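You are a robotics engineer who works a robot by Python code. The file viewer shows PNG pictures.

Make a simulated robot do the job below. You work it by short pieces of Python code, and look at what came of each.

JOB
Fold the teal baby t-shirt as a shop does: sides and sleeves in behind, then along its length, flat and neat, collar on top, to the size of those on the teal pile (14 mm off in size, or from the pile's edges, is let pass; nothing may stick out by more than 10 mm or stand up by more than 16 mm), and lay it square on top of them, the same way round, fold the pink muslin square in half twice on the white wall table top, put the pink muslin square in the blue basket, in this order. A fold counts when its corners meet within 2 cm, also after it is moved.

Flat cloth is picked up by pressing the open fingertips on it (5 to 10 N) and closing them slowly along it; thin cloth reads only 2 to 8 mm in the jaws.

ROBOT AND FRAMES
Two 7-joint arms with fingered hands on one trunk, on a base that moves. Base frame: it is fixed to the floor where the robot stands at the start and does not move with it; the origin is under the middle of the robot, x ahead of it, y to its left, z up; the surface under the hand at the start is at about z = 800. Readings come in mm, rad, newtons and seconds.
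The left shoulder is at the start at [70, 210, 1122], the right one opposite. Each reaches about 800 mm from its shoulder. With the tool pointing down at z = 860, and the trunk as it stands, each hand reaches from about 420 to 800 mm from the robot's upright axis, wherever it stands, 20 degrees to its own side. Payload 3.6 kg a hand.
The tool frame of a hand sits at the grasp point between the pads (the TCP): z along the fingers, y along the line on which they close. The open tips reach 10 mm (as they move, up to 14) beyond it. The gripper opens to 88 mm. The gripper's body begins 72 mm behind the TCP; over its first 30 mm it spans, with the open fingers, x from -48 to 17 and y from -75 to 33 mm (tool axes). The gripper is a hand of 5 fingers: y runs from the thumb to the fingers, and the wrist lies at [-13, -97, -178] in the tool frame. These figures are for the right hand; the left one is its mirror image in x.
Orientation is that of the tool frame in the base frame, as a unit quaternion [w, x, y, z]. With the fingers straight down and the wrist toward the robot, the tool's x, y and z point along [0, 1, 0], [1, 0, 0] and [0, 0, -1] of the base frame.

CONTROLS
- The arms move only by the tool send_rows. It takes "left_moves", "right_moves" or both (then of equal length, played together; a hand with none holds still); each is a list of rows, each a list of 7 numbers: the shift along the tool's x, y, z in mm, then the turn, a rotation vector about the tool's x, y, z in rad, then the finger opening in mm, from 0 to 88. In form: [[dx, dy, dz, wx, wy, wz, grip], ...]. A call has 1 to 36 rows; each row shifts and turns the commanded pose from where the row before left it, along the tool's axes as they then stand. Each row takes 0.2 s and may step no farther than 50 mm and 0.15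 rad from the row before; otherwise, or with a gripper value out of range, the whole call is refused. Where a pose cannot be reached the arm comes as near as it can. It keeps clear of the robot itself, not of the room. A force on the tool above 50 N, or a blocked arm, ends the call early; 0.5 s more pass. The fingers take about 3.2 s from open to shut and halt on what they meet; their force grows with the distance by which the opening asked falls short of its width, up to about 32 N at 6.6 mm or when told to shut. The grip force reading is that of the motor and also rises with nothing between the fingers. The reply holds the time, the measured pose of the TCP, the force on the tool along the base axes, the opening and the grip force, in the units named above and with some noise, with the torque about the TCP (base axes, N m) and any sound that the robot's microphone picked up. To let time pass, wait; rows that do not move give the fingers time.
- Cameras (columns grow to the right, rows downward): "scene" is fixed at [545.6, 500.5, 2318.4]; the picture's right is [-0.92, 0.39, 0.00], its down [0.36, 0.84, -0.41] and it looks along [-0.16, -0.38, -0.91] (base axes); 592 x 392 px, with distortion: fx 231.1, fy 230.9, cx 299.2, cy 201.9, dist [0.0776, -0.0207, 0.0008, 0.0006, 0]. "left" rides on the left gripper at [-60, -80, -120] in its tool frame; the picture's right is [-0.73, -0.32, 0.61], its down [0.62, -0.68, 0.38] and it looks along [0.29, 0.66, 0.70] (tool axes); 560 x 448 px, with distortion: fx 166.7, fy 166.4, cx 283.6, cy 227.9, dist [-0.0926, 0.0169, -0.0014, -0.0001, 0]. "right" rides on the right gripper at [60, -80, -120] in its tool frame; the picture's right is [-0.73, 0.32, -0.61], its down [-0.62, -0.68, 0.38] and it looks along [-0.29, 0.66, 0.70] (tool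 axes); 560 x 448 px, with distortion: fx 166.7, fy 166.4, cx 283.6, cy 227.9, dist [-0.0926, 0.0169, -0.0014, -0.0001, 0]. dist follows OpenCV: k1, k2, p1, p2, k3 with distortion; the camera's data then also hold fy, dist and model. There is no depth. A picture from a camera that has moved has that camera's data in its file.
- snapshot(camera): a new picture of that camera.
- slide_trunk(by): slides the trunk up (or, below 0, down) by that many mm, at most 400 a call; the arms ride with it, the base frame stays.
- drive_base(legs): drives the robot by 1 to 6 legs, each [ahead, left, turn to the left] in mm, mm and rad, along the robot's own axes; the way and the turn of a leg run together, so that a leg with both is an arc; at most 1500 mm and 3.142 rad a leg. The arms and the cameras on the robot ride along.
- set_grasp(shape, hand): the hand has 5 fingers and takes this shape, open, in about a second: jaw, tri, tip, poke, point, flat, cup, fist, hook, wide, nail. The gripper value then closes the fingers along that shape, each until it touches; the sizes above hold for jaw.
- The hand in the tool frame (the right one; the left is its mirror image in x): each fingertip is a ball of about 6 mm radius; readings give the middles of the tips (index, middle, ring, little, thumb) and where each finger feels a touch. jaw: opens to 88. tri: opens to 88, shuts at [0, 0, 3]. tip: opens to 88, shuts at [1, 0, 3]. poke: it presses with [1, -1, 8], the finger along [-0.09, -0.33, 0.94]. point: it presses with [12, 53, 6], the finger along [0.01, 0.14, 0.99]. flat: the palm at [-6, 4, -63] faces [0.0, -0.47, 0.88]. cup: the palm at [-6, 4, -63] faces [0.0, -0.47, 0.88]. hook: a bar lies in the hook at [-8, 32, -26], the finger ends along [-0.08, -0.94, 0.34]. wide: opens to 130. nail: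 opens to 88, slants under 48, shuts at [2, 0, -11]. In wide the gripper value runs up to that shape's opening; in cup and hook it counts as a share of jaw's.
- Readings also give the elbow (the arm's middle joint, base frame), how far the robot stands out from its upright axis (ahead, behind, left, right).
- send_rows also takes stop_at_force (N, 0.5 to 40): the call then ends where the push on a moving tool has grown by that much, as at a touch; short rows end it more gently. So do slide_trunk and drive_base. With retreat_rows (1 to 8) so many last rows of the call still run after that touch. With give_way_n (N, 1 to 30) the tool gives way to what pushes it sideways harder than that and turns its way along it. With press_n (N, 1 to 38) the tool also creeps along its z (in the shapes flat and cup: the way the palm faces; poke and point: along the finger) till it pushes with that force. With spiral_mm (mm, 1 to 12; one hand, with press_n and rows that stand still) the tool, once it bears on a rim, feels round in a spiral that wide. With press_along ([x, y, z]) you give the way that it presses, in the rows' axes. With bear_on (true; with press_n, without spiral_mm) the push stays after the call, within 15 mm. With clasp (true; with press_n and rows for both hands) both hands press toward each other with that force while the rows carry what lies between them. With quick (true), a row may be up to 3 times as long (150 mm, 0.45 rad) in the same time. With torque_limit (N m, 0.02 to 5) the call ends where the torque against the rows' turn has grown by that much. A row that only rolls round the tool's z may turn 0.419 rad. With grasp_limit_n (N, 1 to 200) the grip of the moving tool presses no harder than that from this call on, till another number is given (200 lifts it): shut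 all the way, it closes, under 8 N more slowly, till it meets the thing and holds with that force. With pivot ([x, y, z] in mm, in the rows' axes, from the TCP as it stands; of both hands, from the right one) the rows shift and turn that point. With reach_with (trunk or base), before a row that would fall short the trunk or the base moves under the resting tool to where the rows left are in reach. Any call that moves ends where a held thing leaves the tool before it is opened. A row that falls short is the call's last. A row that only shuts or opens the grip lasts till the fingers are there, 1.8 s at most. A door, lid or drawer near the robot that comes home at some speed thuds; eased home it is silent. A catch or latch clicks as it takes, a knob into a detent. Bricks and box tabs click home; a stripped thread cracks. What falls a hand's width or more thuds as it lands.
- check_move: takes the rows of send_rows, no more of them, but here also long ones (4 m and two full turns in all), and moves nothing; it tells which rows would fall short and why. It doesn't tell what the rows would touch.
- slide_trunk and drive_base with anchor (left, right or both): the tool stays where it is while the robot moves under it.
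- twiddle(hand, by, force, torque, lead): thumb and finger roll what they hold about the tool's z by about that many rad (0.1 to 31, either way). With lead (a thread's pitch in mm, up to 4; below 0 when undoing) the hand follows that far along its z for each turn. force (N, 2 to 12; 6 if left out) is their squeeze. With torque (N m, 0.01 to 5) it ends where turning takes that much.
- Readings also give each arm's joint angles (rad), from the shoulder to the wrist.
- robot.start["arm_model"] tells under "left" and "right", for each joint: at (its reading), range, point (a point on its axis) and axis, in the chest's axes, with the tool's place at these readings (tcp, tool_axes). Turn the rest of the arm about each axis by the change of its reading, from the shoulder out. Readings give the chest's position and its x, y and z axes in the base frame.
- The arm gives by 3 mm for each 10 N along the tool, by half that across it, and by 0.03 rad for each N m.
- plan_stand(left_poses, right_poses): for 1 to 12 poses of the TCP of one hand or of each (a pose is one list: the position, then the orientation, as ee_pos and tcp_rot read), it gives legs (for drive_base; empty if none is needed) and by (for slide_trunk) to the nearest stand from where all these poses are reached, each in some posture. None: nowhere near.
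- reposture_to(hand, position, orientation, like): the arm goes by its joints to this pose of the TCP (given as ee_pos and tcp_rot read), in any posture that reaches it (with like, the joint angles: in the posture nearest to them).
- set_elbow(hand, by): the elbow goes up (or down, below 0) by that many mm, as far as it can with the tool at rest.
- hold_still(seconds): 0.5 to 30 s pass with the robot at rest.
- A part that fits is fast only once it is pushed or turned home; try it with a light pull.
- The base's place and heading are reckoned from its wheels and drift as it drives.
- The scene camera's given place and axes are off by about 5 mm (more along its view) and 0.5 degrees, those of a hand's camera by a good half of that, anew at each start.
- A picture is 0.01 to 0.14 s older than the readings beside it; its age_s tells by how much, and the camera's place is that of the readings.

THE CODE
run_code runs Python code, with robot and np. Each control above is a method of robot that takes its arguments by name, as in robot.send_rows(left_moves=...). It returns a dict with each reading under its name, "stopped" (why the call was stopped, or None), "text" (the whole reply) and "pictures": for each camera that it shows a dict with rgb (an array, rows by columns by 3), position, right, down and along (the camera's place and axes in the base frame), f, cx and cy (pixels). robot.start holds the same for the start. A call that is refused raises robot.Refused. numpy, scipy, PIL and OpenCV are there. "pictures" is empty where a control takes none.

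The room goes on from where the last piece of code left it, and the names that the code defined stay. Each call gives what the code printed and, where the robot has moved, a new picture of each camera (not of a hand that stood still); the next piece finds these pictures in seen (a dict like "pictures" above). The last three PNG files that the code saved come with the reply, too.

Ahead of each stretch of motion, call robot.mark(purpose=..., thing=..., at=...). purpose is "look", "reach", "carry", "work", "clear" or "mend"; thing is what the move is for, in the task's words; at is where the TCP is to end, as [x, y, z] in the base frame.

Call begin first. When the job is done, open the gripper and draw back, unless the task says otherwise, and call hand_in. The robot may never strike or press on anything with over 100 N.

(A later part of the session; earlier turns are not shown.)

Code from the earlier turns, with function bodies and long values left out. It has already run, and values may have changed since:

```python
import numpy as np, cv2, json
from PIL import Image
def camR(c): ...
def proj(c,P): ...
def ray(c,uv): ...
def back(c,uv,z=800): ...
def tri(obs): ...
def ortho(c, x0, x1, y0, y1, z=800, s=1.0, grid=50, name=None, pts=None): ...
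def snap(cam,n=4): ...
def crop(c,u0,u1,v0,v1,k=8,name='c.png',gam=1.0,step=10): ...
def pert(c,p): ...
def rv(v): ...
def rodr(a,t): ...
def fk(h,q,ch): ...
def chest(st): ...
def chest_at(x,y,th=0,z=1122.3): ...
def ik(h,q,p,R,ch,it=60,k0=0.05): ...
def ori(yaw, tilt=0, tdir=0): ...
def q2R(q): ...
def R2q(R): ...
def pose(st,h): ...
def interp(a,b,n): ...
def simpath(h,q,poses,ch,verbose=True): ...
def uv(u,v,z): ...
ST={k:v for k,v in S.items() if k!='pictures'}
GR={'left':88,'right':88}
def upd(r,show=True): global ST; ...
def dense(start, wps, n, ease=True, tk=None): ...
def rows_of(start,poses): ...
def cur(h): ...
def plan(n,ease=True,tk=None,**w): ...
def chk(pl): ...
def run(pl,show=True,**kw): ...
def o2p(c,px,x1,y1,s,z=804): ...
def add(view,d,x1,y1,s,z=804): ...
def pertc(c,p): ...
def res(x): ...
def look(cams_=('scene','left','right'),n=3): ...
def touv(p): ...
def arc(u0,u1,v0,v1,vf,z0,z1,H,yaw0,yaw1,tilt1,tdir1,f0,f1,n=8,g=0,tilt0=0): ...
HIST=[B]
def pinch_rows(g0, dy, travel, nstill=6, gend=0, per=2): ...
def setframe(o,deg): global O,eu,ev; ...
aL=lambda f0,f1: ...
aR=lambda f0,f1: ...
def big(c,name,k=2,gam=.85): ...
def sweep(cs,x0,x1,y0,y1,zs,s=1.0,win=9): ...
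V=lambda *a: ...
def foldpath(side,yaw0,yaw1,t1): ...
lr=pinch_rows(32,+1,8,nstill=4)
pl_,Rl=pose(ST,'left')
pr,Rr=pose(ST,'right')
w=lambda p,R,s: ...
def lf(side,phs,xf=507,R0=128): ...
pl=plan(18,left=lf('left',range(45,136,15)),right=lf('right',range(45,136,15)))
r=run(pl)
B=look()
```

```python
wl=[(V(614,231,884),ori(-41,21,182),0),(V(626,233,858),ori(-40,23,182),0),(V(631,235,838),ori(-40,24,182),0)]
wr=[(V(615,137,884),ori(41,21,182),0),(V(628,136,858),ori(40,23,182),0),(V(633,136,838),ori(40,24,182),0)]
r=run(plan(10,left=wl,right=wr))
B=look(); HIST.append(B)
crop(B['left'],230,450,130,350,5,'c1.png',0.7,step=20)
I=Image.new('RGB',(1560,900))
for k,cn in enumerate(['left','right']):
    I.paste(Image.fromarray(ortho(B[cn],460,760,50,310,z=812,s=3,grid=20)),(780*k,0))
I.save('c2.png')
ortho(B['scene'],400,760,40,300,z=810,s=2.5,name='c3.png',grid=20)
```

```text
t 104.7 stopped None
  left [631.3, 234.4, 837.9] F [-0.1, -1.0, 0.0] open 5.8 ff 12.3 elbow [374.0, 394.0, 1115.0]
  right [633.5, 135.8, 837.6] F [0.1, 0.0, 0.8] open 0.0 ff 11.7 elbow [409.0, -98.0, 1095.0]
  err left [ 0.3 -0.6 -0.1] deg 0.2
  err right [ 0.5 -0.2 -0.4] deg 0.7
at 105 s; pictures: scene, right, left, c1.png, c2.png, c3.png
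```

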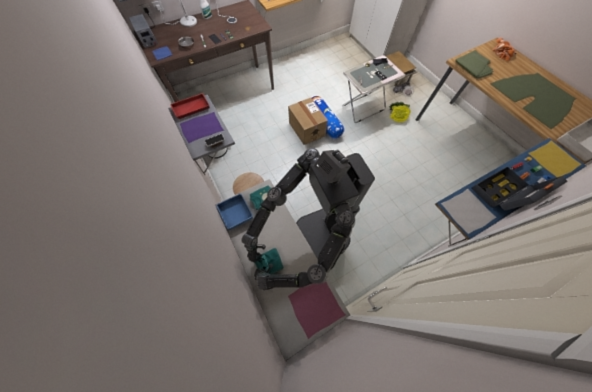

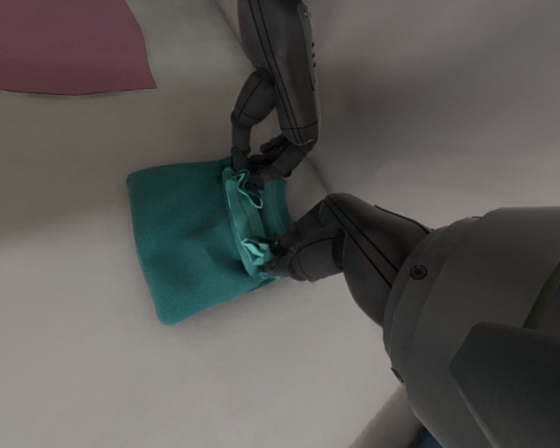

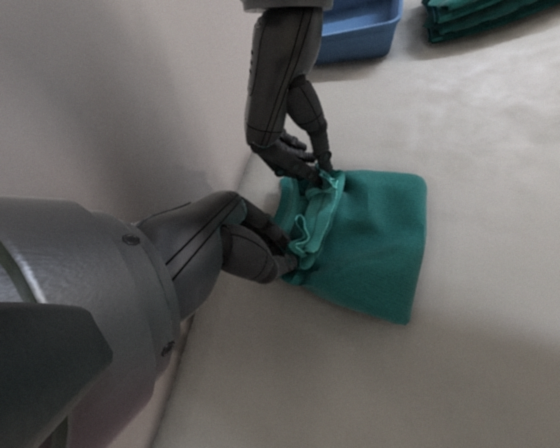

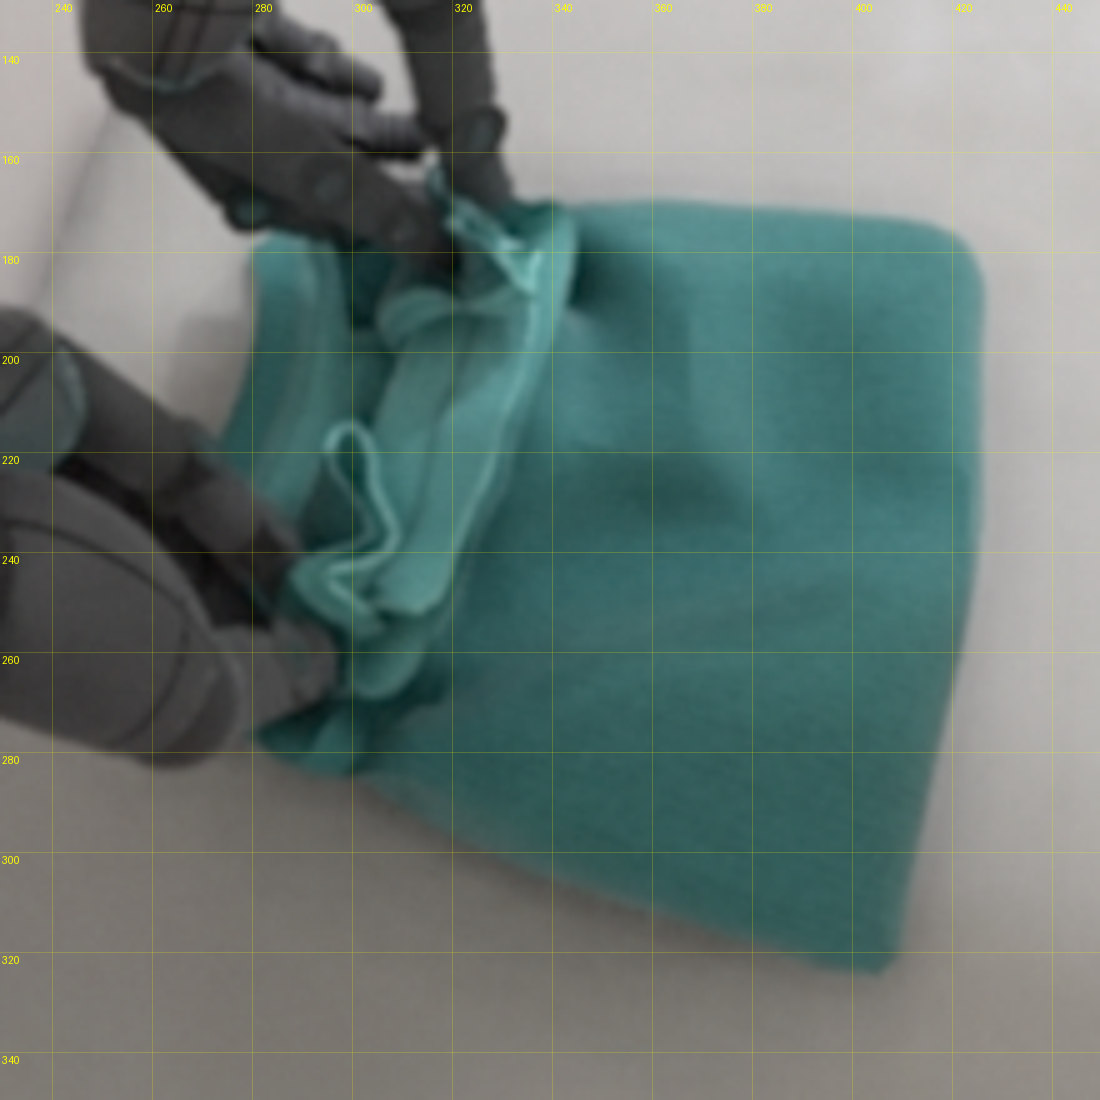

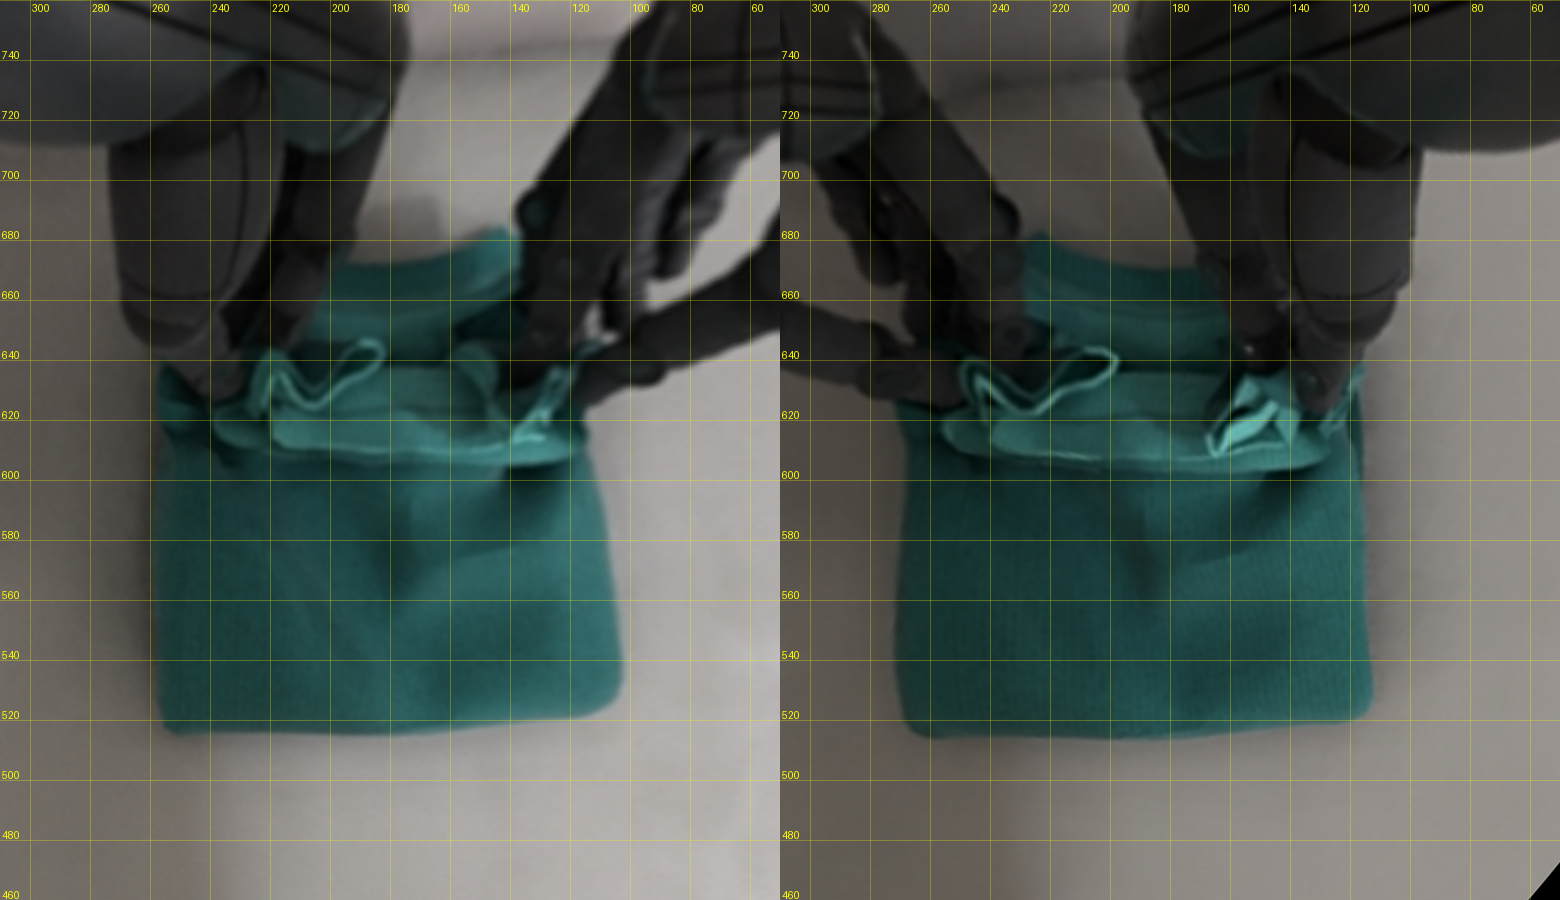

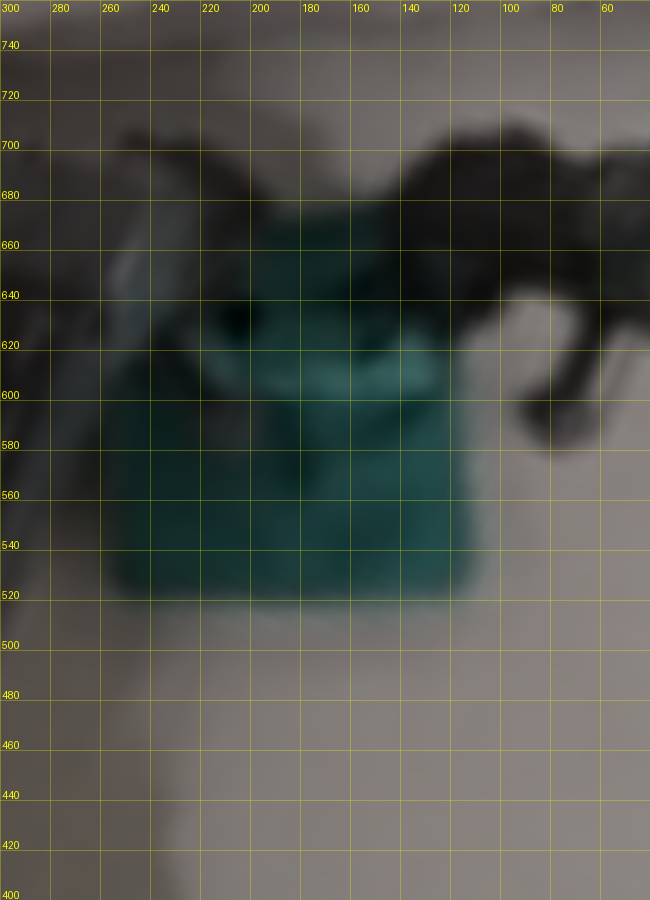

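```python
wl=[(V(618,234.5,839),ori(-40,24,182),0)]
wr=[(V(618,135,839),ori(40,24,182),0)]
r=run(plan(6,left=wl,right=wr))
B=look(); HIST.append(B)
def duo(B,x0,x1,y0,y1,z,s=3,name='c2.png',cs=('left','right')):
    W=int((y1-y0)*s);H=int((x1-x0)*s); I=Image.new('RGB',(W*len(cs),H))
    for k,cn in enumerate(cs):
        c=dict(B[cn]); c['rgb']=(255*(c['rgb']/255.)**.75).astype(np.uint8)
        I.paste(Image.fromarray(ortho(c,x0,x1,y0,y1,z=z,s=s,grid=20)),(W*k,0))
    I.save(name)
duo(B,470,720,80,290,818,s=2.8,cs=('left','right','scene'))
def hmap(cs,x0,x1,y0,y1,zs,dx=10,dy=8,th=.7):
    Z,C=sweep(cs,x0-1,x1+1,y0-1,y1+1,zs)
    print('   ',' '.join('%4d'%y for y in range(y1,y0,-dy)))
    for x in range(x1,x0,-dx): print(x,' '.join(('%4d'%(Z[x1+1-x,y1+1-y]-800) if C[x1+1-x,y1+1-y]>th else '   .') for y in range(y1,y0,-dy)))
hmap([B['left'],B['right']],500,690,105,265,list(range(798,860)))
```

```text
t 107.1 stopped None
  left [618.2, 234.7, 838.7] F [-0.1, -1.2, -0.4] open 5.8 ff 12.0 elbow [366.0, 405.0, 1121.0]
  right [616.5, 134.5, 839.3] F [0.6, -0.1, 0.2] open 0.0 ff 12.0 elbow [420.0, -137.0, 1090.0]
  err left [ 0.2  0.2 -0.3] deg 0.2
  err right [-1.5 -0.5  0.3] deg 0.5
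     265  257  249  241  233  225  217  209  201  193  185  177  169  161  153  145  137  129  121  113
690    .    .    .    .    .    .    .    .    .    .    .    .    .    .    .    .    .    .    .    .
680    .    .    .    .    .    .    .    .    .    .    .    .    .    .    .    .    .    .    .    .
670    .    .    .    .    .    .    .    .    .    .    .    .    .    .    .    .    .    .    .    .
660    .    .    .    .    .    .    .    .    .    .   23    .    .    .    .    .    .    .    .    .
650    .    .    .    .    .    .    .    .    .   18   25    .    .    .    .    .    .    .    .    .
640    .    .    .    .    .    .    .    .    .    .   28    .    .    .    .    .    .    .    .    .
630    .    .    .    .    .    .    .    .    .    .    .    .    .    .    .    .    .    .    .    .
620    .    .    .    .    .    .    .    .    .    .    .    .    .    .    .    .    .    .    .    .
610    .    .    .    .    .    .    .   38   37   35    .    .    .    .    .    .    .    .    .    .
600   20    .    .   36   37   41    .   37   37   33   42    .    .    .    .    .    .    .    .    .
590   20    .    .    .    .   41   41   55   59   59    .   45   53    .    .    .   19    .    .    .
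580   20    .    .    .    .   46   53   54   43    .   33    .    .   56   20   17   24   23    .    .
570   21    .    .    .   38    .    .    .    .    .    .    .   32   27   30   32   28    .    .    .
560   24    .   34    .    .    .    .    .    .    .   27    .   29   27   30   30   28   28   26    .
550   26    .    .    .    .    .    .    .    .    .    .   22    .    .    .   28    .   28   27   27
540   27   27   33    .    .    .    .    .    .    .    .    .    .    .   26   29    .   27   26   26
530   28   30   31   35   37   53   59   50   51   59    .    .   32   28   28    .   29   25   24   24
520   29   29   29   32   34   52   45   43   40   28   23   23   21   17   20   20   20   16   21   22
510   27   28   28   32   36   40   42   43   40   51    8    9    3    8    2    2   -2   -1   16   19
at 107 s; pictures: scene, right, left, c2.png
```

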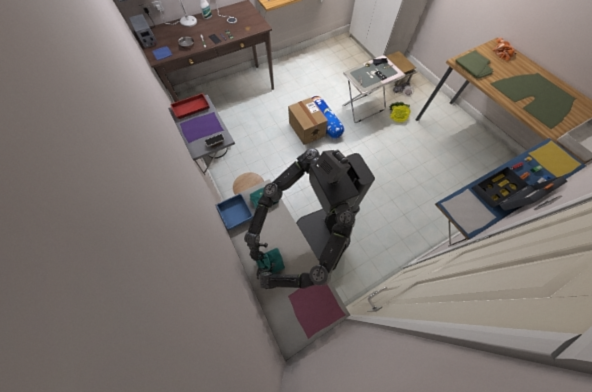

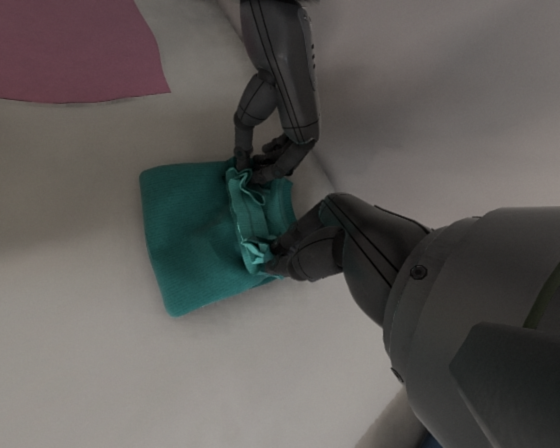

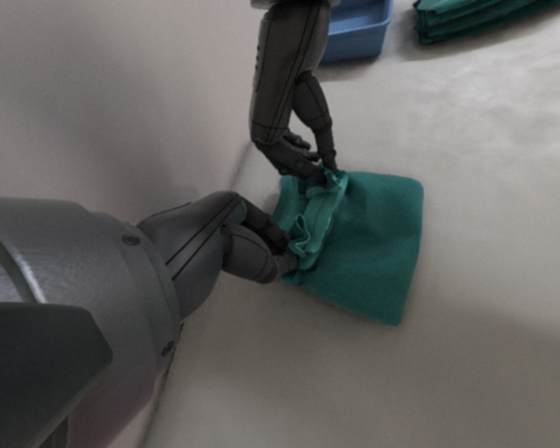

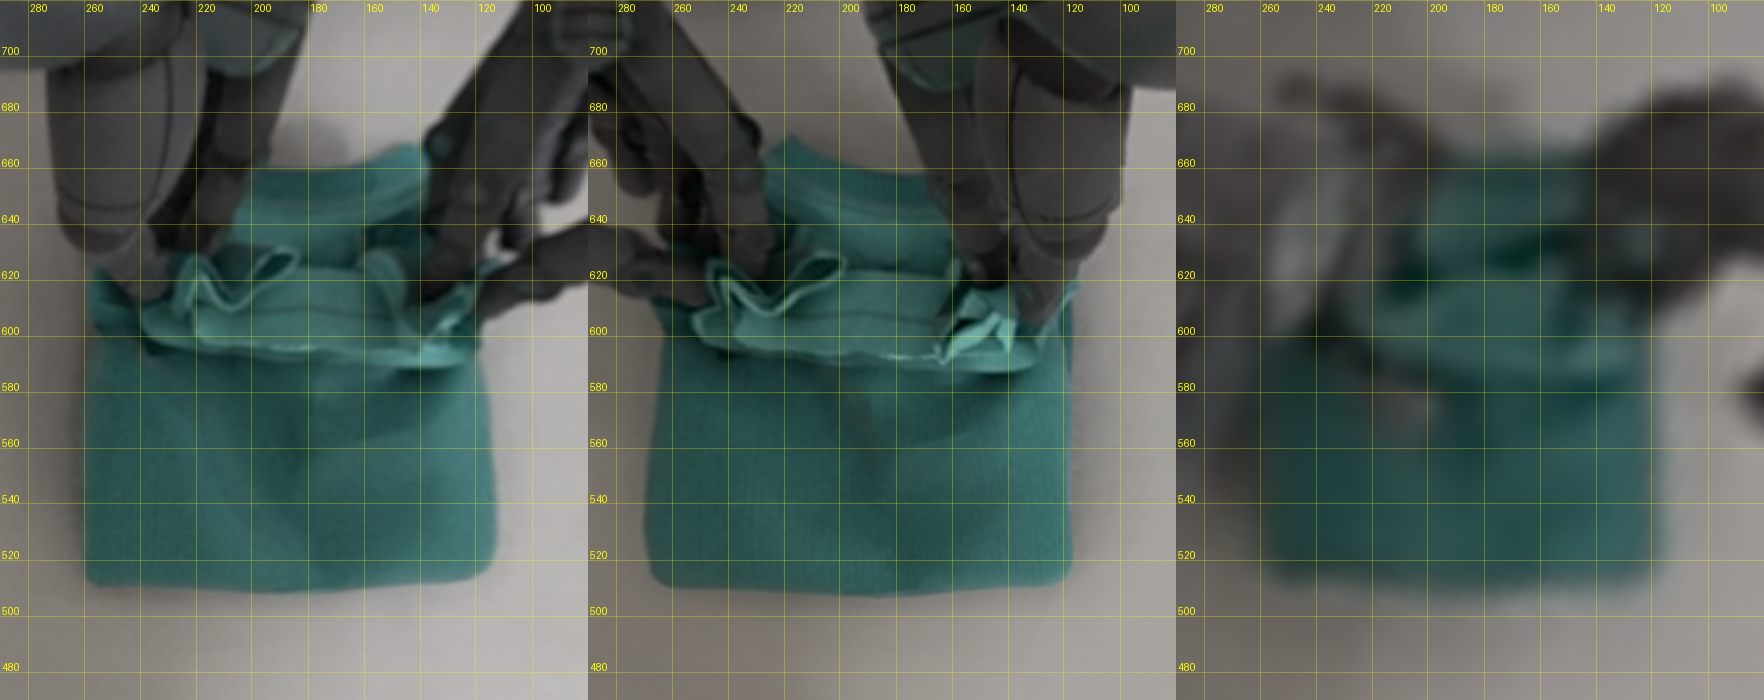

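```python
pl_,Rl=pose(ST,'left'); pr,Rr=pose(ST,'right')
robot.mark(purpose='clear',thing='teal baby t-shirt',at=[606,232,880])
wl=[(pl_+[2,0,1],Rl,14),(pl_+[6,0,6],ori(-40,20,182),26),(pl_+[8,0,26],ori(-38,12,182),28),(pl_+[-12,-2,44],ori(-35,5,182),20)]
wr=[(pr+[2,0,1],Rr,14),(pr+[6,0,6],ori(40,20,182),26),(pr+[8,0,26],ori(40,12,182),28),(pr+[-25,-8,44],ori(42,5,182),20)]
r=run(plan(16,left=wl,right=wr,tk=[0,1,2,3,4],ease=False))
B=look(); HIST.append(B)
big(B['left'],'c1.png')
duo(B,470,720,80,290,825,s=2.8,cs=('left','right','scene'))
hmap([B['left'],B['right']],500,690,105,265,list(range(798,860)))
```

```text
t 111.6 stopped None
  left [606.1, 232.8, 882.5] F [-0.1, -0.7, 0.1] open 19.0 ff 0.0 elbow [315.0, 459.0, 1147.0]
  right [591.3, 126.3, 883.4] F [0.8, -0.1, 0.0] open 19.4 ff 0.0 elbow [435.0, -219.0, 1113.0]
  err left [-0.1  0.1 -0.2] deg 0.2
  err right [-0.2 -0.2  0.1] deg 0.3
     265  257  249  241  233  225  217  209  201  193  185  177  169  161  153  145  137  129  121  113
690    .    .    .    .    .    .    .    .    .    .    .    .    .    .    .    .    .    .    .    .
680    .    .    .    .    .    .    .    .    .    .    .    .    .    .    .    .    .    .    .    .
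670    .    .    .    .    .    .    .    .    .    .    .    .    .    .    .    .    .    .    .    .
660    .    .   22   25    .    .    .   13    9    .    .    .    .    .    .    .    .    .    .    .
650    .    .    .    .    .    .    .    .    .    .    .    .    .    .    .    .    .    .    .    .
640    .    .    .    .    .    .    .    .    .    .    .   46   46    .    .    .    .    .    .   27
630    .    .    .    .   19   25   29   31    .    .    .   46   46    .    .    .    .    .    .    .
620    .    .    .   18   21   24   26   26    .    .    .    .    .    .    .    .    .    .    .    .
610    .    .   36    .   28   27   27   26   28    .   39   39   33   34   35    .    .    .    .    .
600   36   36   36    .   31   31   27   26   30    .   38   28   16   20   24   23   23   30    .    .
590   48   35   36    .   33    .   38   26   36   36   34   29   28   26   24   23   24    .    .    .
580   52   34   36    .   40    .    .    .    .    .   33   33    .   29   27   28   31    .    .    .
570   50   35   35    .    .    .    .    .    .    .    .    .    .   32   31   34   32    .   24    .
560   53   35   37    .    .   38    .    .    .    .   26    .   33   32   30    .    .    .    .    .
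550   53   35   36    .    .   38    .    .    .    .   24   24    .    .    .    .    .   29   27    .
540   59    .   35    .    .   38   38    .    .    .    .    .    .    .   27   28    .   28   27    .
530   50    .   33    .    .   37   36    .    .    .    .   21    .    .    .    .    .   26   24   24
520   27   28   29    2    3   35   35   33   30    .   24   20   25   25    .    .   27    .   21    .
510   25   26    .   -2    4    .    .    .   23    .    .   22    .    .    .    .    .    1    .    .
at 112 s; pictures: scene, right, left, c1.png, c2.png
```

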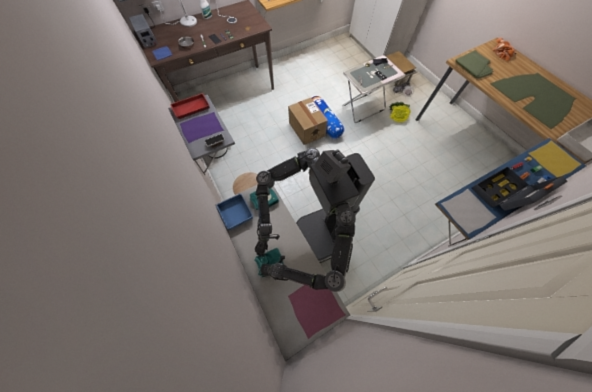

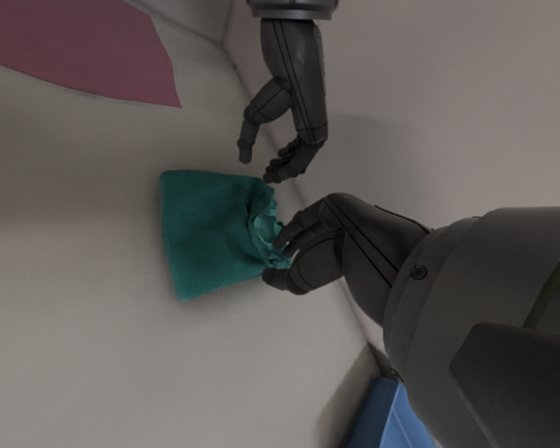

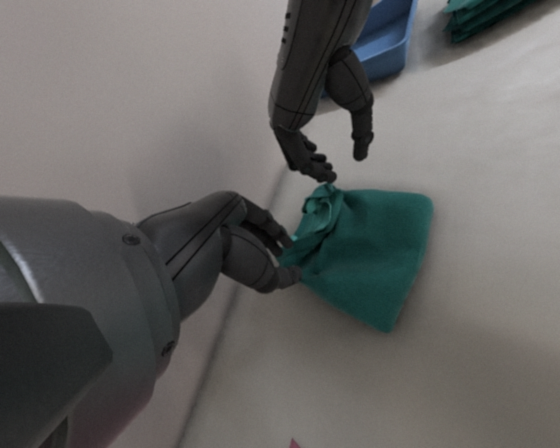

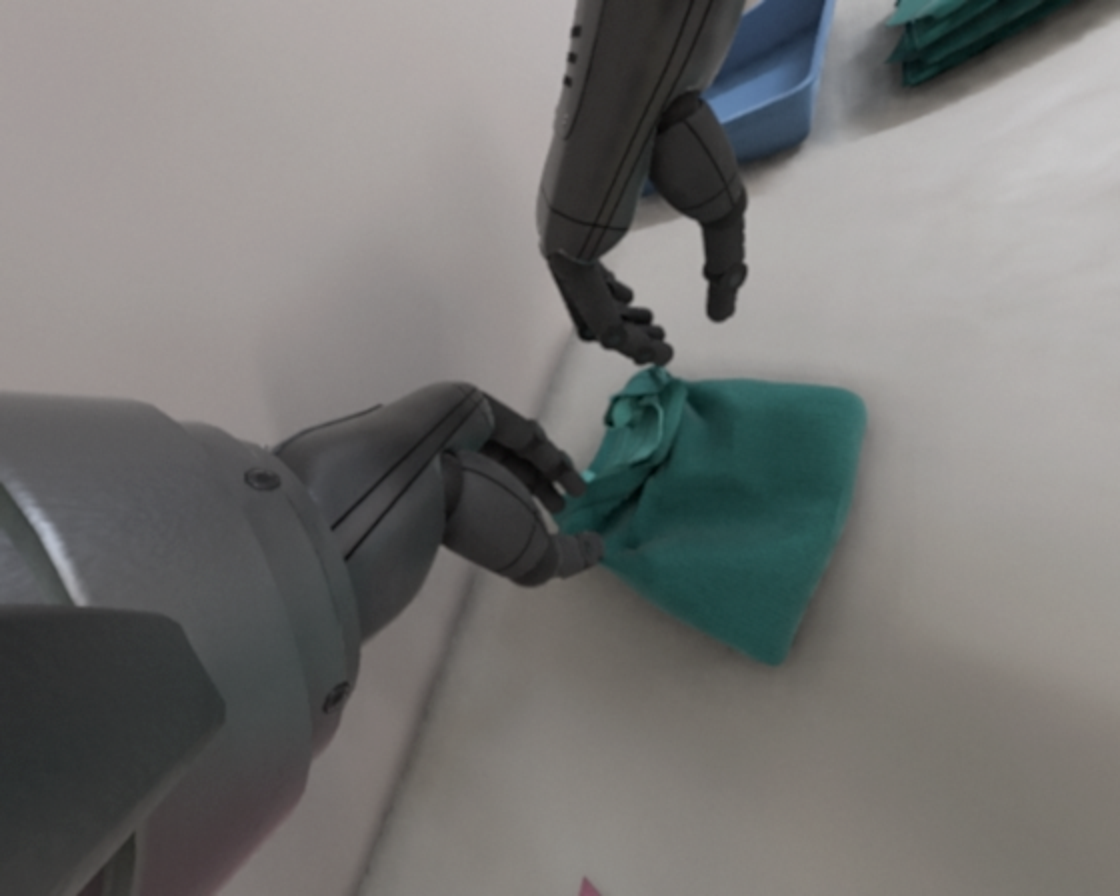

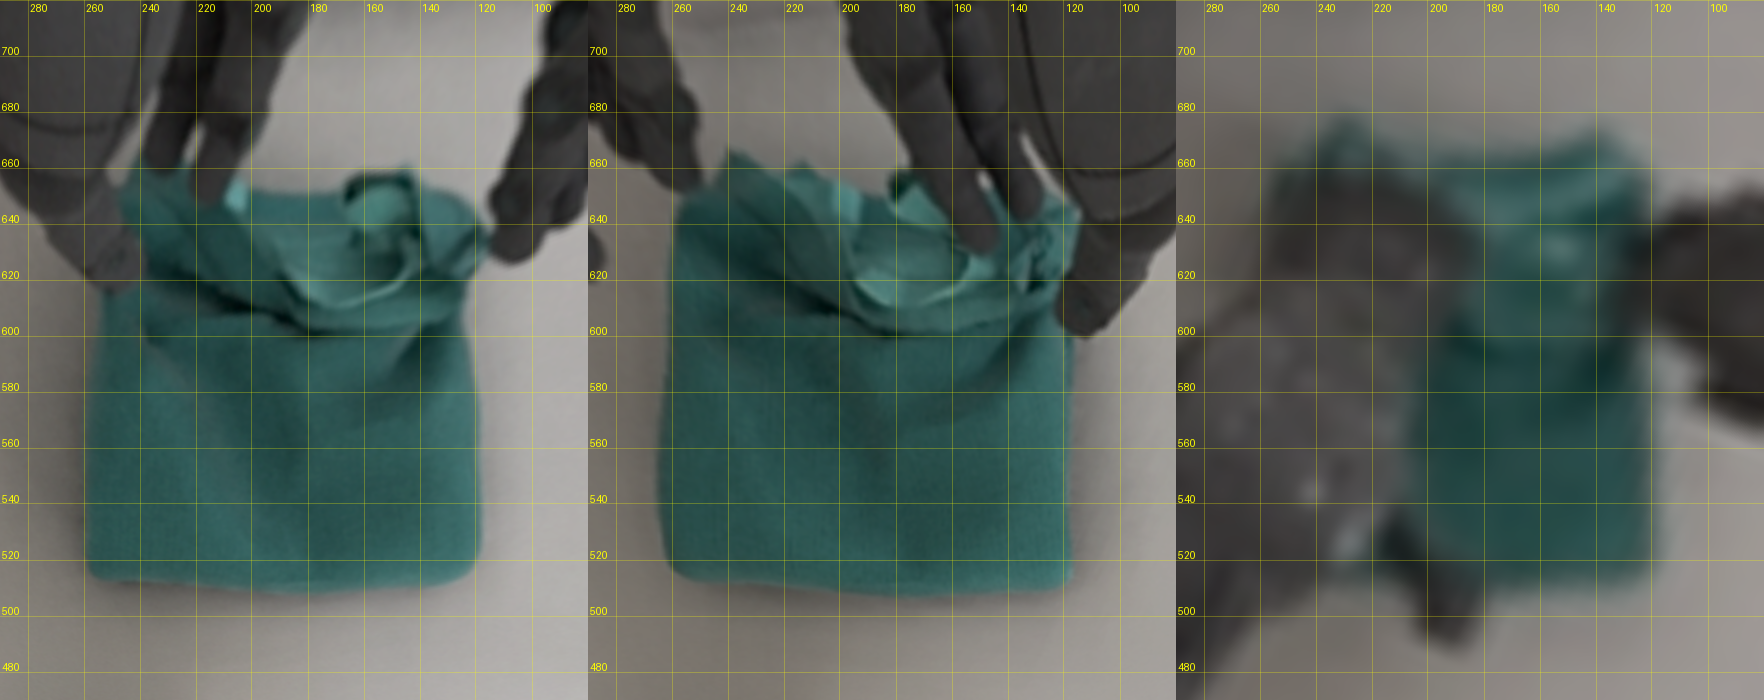

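```python
robot.mark(purpose='work',thing='teal baby t-shirt hem',at=[672,148,830])
Rs=ori(33,15,0)
pl=plan(12,left=[(V(545,234,860),ori(-70),18),(V(538,232,818),ori(-80),18)],right=[(V(580,140,865),ori(38,8,0),10),(V(578,156,840),Rs,6)],tk=[0,1,1.7]); chk(pl)
r=run(pl)
r=upd(robot.send_rows(left_moves=[[0,0,0,0,0,0,18]]*4,press_n=6,bear_on=True))
pl=plan(18,right=[(V(590,156,836),Rs,6),(V(615,154,835),Rs,6),(V(645,151,831),Rs,6),(V(672,148,828),Rs,6),(V(672,140,850),ori(33,10,0),6),(V(630,125,880),ori(36,5,0),6)],tk=[0,.6,1.6,2.8,3.9,4.6,5.8],ease=False); chk(pl)
r=run(pl)
B=look(); HIST.append(B)
big(B['right'],'c1.png')
duo(B,470,720,80,290,822,s=2.8,cs=('left','right','scene'))
```

```text
left_moves max step 15.0 rot 0.150
right_moves max step 8.4 rot 0.056
every row is in reach
left fingertips at the last pose, as now bent (base frame): [[535.0, 215.0, 815.0], [549.0, 218.0, 815.0], [563.0, 219.0, 817.0], [576.0, 219.0, 829.0], [535.0, 248.0, 816.0]]
right fingertips at the last pose, as now bent (base frame): [[590.0, 169.0, 840.0], [597.0, 157.0, 842.0], [604.0, 146.0, 847.0], [610.0, 137.0, 859.0], [565.0, 147.0, 834.0]]
t 115.7 stopped None
  left [537.9, 231.5, 819.5] F [-0.9, 0.2, 4.5] open 18.7 ff 0.1 elbow [299.0, 463.0, 1116.0]
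  right [578.4, 156.8, 840.3] F [0.0, -0.1, 0.6] open 5.8 ff 0.1 elbow [422.0, -189.0, 1070.0]
  err left [-0.1 -0.5  1.5] deg 0.2
  err right [0.4 0.8 0.3] deg 0.5
t 117.1 stopped None
  left [538.0, 231.7, 819.3] F [-0.8, 0.2, 5.0] open 20.1 ff 0.0 elbow [299.0, 463.0, 1116.0]
  right [578.4, 156.8, 840.2] F [0.0, 0.0, 0.4] open 5.8 ff 0.0 elbow [422.0, -189.0, 1070.0]
right_moves max step 19.2 rot 0.040
every row is in reach
right fingertips at the last pose, as now bent (base frame): [[635.0, 133.0, 877.0], [643.0, 122.0, 878.0], [651.0, 111.0, 882.0], [659.0, 101.0, 893.0], [622.0, 118.0, 877.0]]
t 121.6 stopped None
  left [538.1, 231.1, 818.5] F [0.0, -2.0, 5.6] open 13.6 ff 0.8 elbow [299.0, 463.0, 1116.0]
  right [630.5, 124.1, 880.6] F [0.2, 0.3, 0.3] open 6.1 ff 0.1 elbow [428.0, -211.0, 1087.0]
  err right [ 0.5 -0.9  0.6] deg 0.3
at 122 s; pictures: scene, right, left, c1.png, c2.png
```

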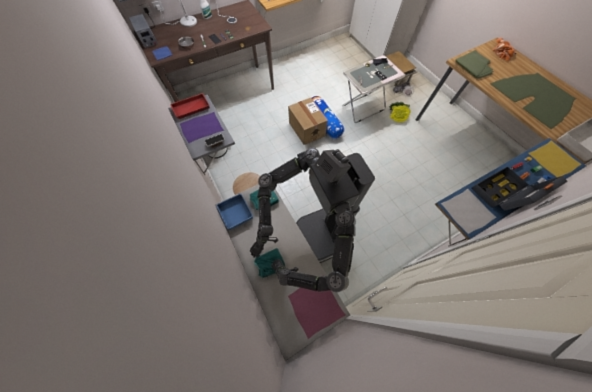

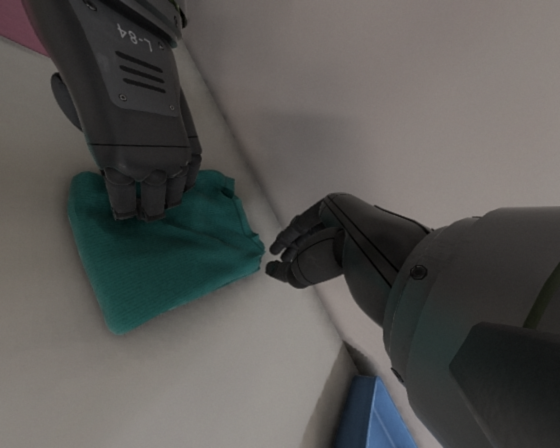

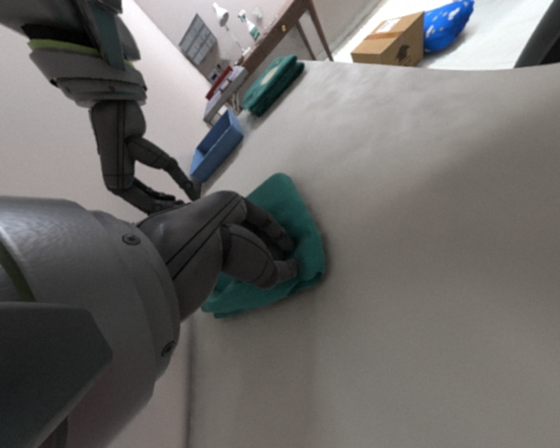

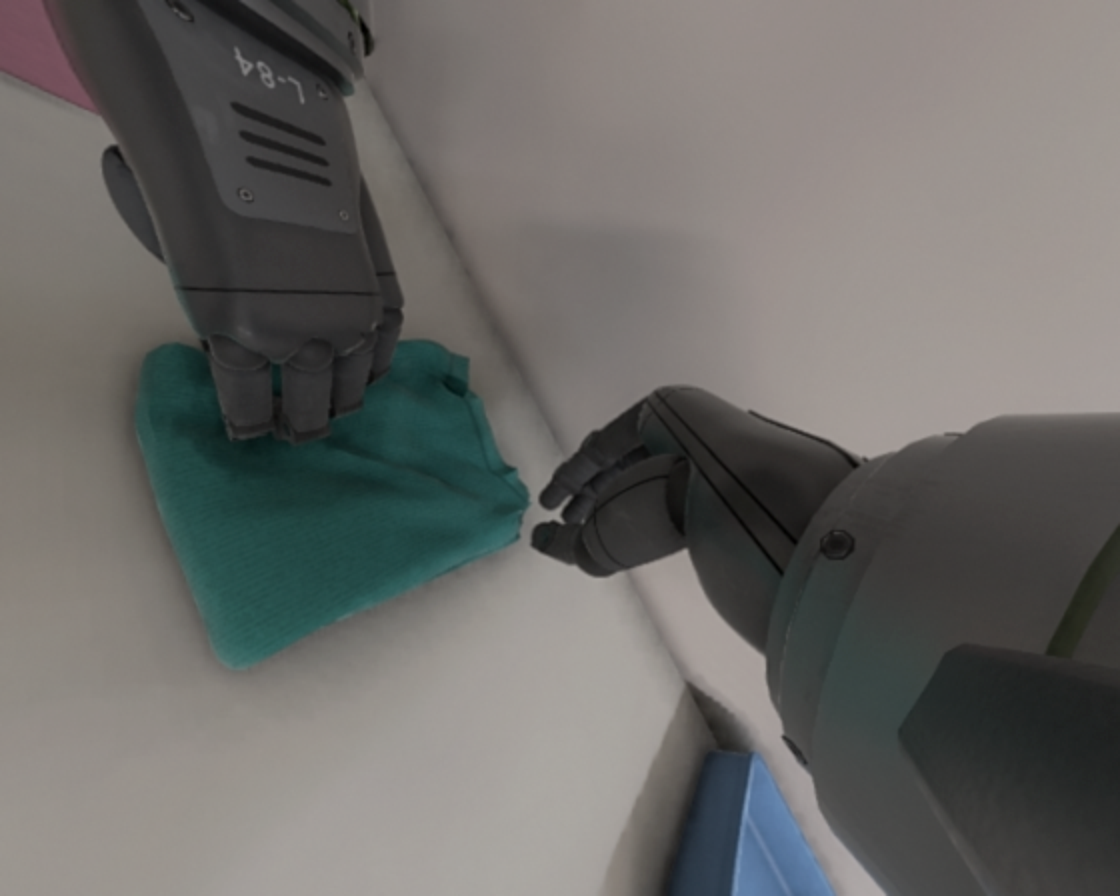

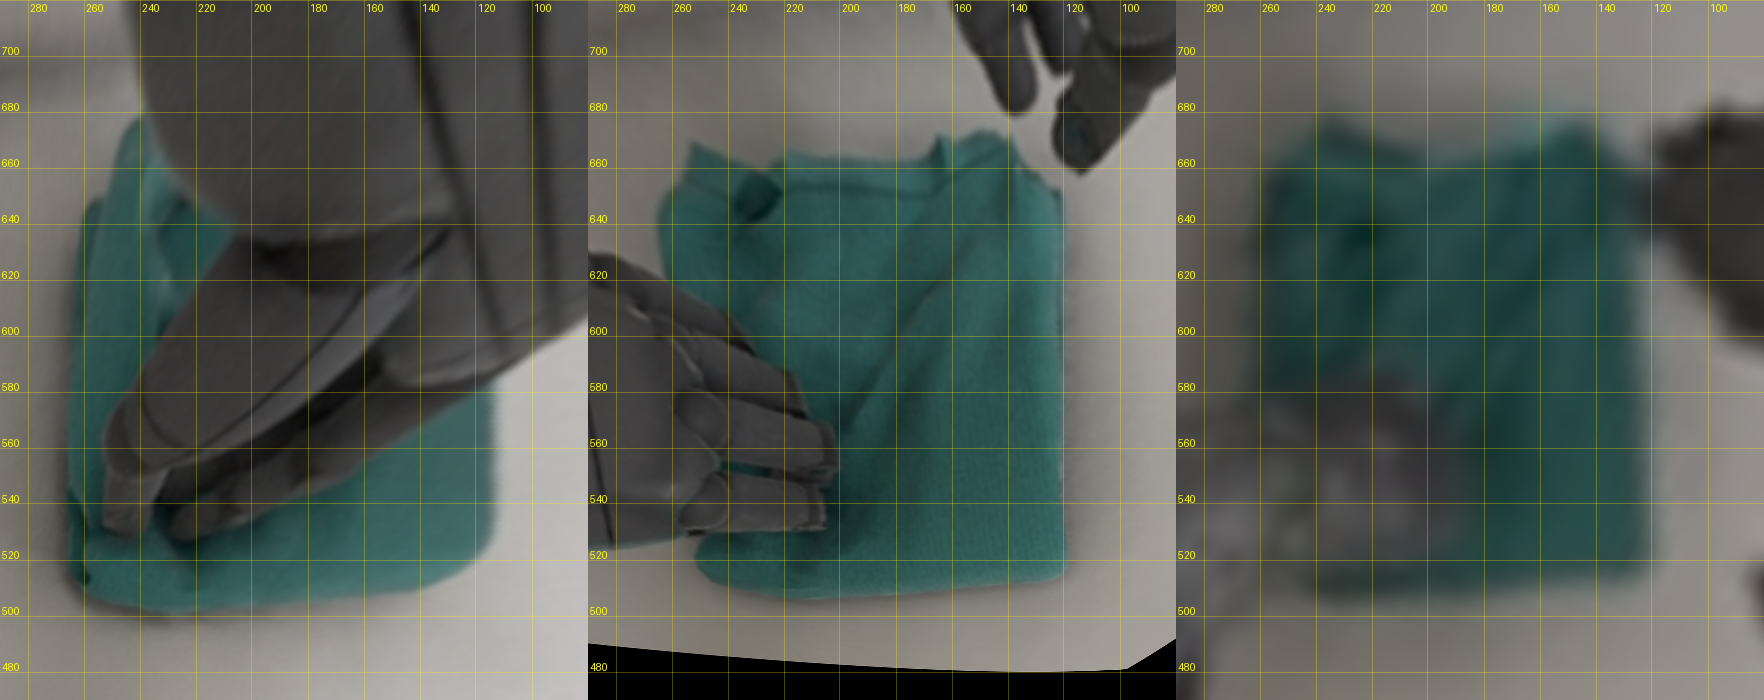

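```python
qL=ST['left_joint angles'];qR=ST['right_joint angles']; print(qL,qR,ST['chest position'])
for bx,by,bz,py in [(-177,2,1182,190),(-177,-40,1182,150),(-177,2,1182,90),(-177,2,1122,190)]:
    print('BASE',bx,by,bz,py); ch=chest_at(bx,by,0,bz); ex=311+(190-py)*.122
    P=[(V(390,120,880),ori(36,5,0)),(V(300,py-40,900),ori(100,25,0)),(V(ex-70,py,830),ori(170,60,0)),(V(ex-60,py,800),ori(180,72,0)),(V(ex-12,py,805),ori(180,72,0)),
       (V(ex+40,py,900),ori(180,50,0)),(V(ex+110,py-20,990),ori(165,30,0)),(V(440,30,1010),ori(90,10,0)),(V(500,-200,1030),ori(20,5,10)),(V(490,-250,960),ori(10,25,10)),(V(430,-260,855),ori(10,55,10))]
    simpath('right',qR,P,ch)
```

```text
[1.199, 1.054, -1.662, 1.632, 1.983, -0.777, -1.136] [1.253, 0.099, -1.562, 1.358, 0.714, -0.97, 0.824] [68.4, 1.5, 1182.9]
BASE -177 2 1182 190
right [390. 120. 880.] err 0.0 q [1.25, 0.12, -1.56, 1.37, 0.72, -0.97, 0.81] marg 0.45 elbow [ 190. -215. 1085.]
right [300. 150. 900.] err 0.0 q [1.35, 0.16, -1.66, 1.62, 1.08, -0.8, -0.29] marg 0.56 elbow [ 197. -228. 1112.]
right [241. 190. 830.] err 0.0 q [1.35, -0.32, -1.97, 1.41, 0.96, -1.24, -1.07] marg 0.08 elbow [ 171.  -85. 1109.]
right [251. 190. 800.] err 9.4 q [1.16, -0.38, -2.02, 1.25, 0.67, -1.39, -1.18] marg 0.02 elbow [ 144.  -69. 1060.]
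right [299. 190. 805.] err 0.0 q [1.15, -0.38, -1.95, 1.12, 0.66, -1.31, -1.33] marg 0.03 elbow [ 144.  -69. 1059.]
right [351. 190. 900.] err 6.3 q [1.42, -0.38, -1.72, 0.88, 1.3, -1.35, -1.82] marg 0.02 elbow [ 168.  -66. 1136.]
right [421. 170. 990.] err 192.3 q [1.59, -0.38, -1.61, 0.05, 1.81, -1.39, -2.28] marg 0.02 elbow [ 172.  -66. 1187.]
right [ 440.   30. 1010.] err 1357.3 q [2.95, -0.38, -1.04, 0.05, 2.46, -1.39, -2.98] marg 0.02 elbow [ -64.  -70. 1455.]
right [ 500. -200. 1030.] err 1634.1 q [2.95, 1.18, -0.52, 0.05, 1.66, -1.39, -2.98] marg 0.02 elbow [-102. -486. 1314.]
right [ 490. -250.  960.] err 1686.4 q [2.95, 0.92, 0.57, 0.05, 2.73, -1.39, -2.98] marg 0.02 elbow [ -93. -462. 1356.]
right [ 430. -260.  855.] err 1719.2 q [2.95, 0.57, -0.55, 0.05, 1.48, -1.38, -2.98] marg 0.02 elbow [ -76. -361. 1448.]
BASE -177 -40 1182 150
right [390. 120. 880.] err 0.0 q [1.25, -0.02, -1.56, 1.23, 0.73, -0.96, 0.81] marg 0.38 elbow [ 188. -214. 1086.]
right [300. 110. 900.] err 0.0 q [1.35, 0.16, -1.66, 1.62, 1.08, -0.81, -0.29] marg 0.56 elbow [ 197. -268. 1111.]
right [246. 150. 830.] err 0.0 q [1.34, -0.32, -1.97, 1.39, 0.96, -1.24, -1.09] marg 0.08 elbow [ 170. -127. 1107.]
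right [256. 150. 800.] err 10.7 q [1.15, -0.38, -2.01, 1.23, 0.66, -1.38, -1.2] marg 0.02 elbow [ 143. -111. 1058.]
right [304. 150. 805.] err 0.0 q [1.13, -0.38, -1.93, 1.09, 0.65, -1.31, -1.35] marg 0.02 elbow [ 142. -110. 1057.]
right [356. 150. 900.] err 20.5 q [1.4, -0.38, -1.7, 0.83, 1.28, -1.36, -1.85] marg 0.02 elbow [ 167. -108. 1133.]
right [426. 130. 990.] err 191.8 q [1.59, -0.38, -1.56, 0.05, 1.75, -1.39, -2.28] marg 0.02 elbow [ 172. -108. 1187.]
right [ 440.   30. 1010.] err 1347.6 q [2.95, -0.38, -0.96, 0.05, 2.35, -1.39, -2.98] marg 0.02 elbow [ -66. -113. 1456.]
right [ 500. -200. 1030.] err 1632.5 q [2.95, 0.47, -0.88, 0.05, 1.21, -1.15, -2.98] marg 0.02 elbow [ -66. -369. 1464.]
right [ 490. -250.  960.] err 1672.7 q [2.95, 1.36, 0.08, 0.05, 2.26, -1.39, -2.98] marg 0.02 elbow [-119. -550. 1249.]
right [ 430. -260.  855.] err 1755.1 q [2.95, -0.15, -0.44, 0.05, 1.6, -1.31, -2.98] marg 0.02 elbow [ -70. -193. 1483.]
BASE -177 2 1182 90
right [390. 120. 880.] err 0.0 q [1.25, 0.12, -1.56, 1.37, 0.72, -0.97, 0.81] marg 0.45 elbow [ 190. -215. 1085.]
right [300.  50. 900.] err 0.0 q [1.36, 0.48, -1.68, 1.86, 1.12, -0.76, -0.38] marg 0.65 elbow [ 177. -322. 1120.]
right [253.  90. 830.] err 0.0 q [1.44, -0.03, -2.04, 1.77, 0.88, -1.2, -0.97] marg 0.21 elbow [ 200. -173. 1130.]
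right [263.  90. 800.] err 0.0 q [1.35, -0.15, -2.17, 1.64, 0.69, -1.33, -0.97] marg 0.08 elbow [ 187. -138. 1102.]
right [311.  90. 805.] err 0.0 q [1.35, -0.11, -2.11, 1.52, 0.71, -1.25, -1.13] marg 0.16 elbow [ 189. -149. 1100.]
right [363.  90. 900.] err 0.0 q [1.56, -0.05, -1.88, 1.32, 1.41, -1.24, -1.71] marg 0.18 elbow [ 203. -164. 1171.]
right [433.  70. 990.] err 28.3 q [1.69, -0.22, -1.93, 0.52, 2.15, -1.39, -2.23] marg 0.02 elbow [ 190. -113. 1207.]
right [ 440.   30. 1010.] err 14.2 q [1.56, 0.27, -1.53, 1.08, 1.91, -1.04, -0.91] marg 0.38 elbow [ 201. -260. 1179.]
right [ 500. -200. 1030.] err 0.0 q [1.57, 0.74, -1.51, 1.36, 1.32, -0.93, 0.34] marg 0.49 elbow [ 144. -392. 1183.]
right [ 490. -250.  960.] err 0.0 q [1.22, 0.97, -1.41, 1.63, 0.55, -0.59, 0.97] marg 0.82 elbow [  85. -444. 1119.]
right [ 430. -260.  855.] err 0.0 q [0.13, 0.65, -0.41, 1.57, -1.71, -0.22, 2.36] marg 0.64 elbow [ -43. -383.  936.]
BASE -177 2 1122 190
right [390. 120. 880.] err 0.0 q [1.37, 0.14, -1.53, 1.44, 0.83, -1.05, 0.81] marg 0.36 elbow [ 199. -220. 1061.]
right [300. 150. 900.] err 0.0 q [1.49, 0.17, -1.63, 1.67, 1.21, -0.86, -0.27] marg 0.56 elbow [ 204. -231. 1095.]
right [241. 190. 830.] err 0.0 q [1.58, -0.33, -1.96, 1.52, 1.15, -1.22, -1.02] marg 0.07 elbow [ 179.  -82. 1113.]
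right [251. 190. 800.] err 17.6 q [1.4, -0.38, -2.02, 1.4, 0.88, -1.39, -1.1] marg 0.02 elbow [ 166.  -69. 1063.]
right [299. 190. 805.] err 0.0 q [1.39, -0.38, -1.99, 1.27, 0.89, -1.33, -1.24] marg 0.02 elbow [ 166.  -68. 1063.]
right [351. 190. 900.] err 0.0 q [1.62, -0.38, -1.79, 0.94, 1.52, -1.36, -1.8] marg 0.02 elbow [ 172.  -68. 1129.]
right [421. 170. 990.] err 206.1 q [1.72, -0.38, -1.77, 0.05, 2.04, -1.39, -2.27] marg 0.02 elbow [ 170.  -67. 1157.]
right [ 440.   30. 1010.] err 140.7 q [1.68, 0.25, -1.54, 1.05, 1.99, -1.11, -0.89] marg 0.30 elbow [ 200. -256. 1155.]
right [ 500. -200. 1030.] err 0.0 q [1.72, 0.72, -1.57, 1.32, 1.44, -1.0, 0.3] marg 0.42 elbow [ 145. -388. 1159.]
right [ 490. -250.  960.] err 0.0 q [1.43, 1.0, -1.51, 1.67, 0.71, -0.65, 0.92] marg 0.76 elbow [  87. -450. 1097.]
right [ 430. -260.  855.] err 0.0 q [0.38, 0.96, -0.8, 1.75, -1.1, -0.48, 2.07] marg 0.76 elbow [ -13. -447.  950.]
at 122 s; pictures: none, as the robot has not moved
```

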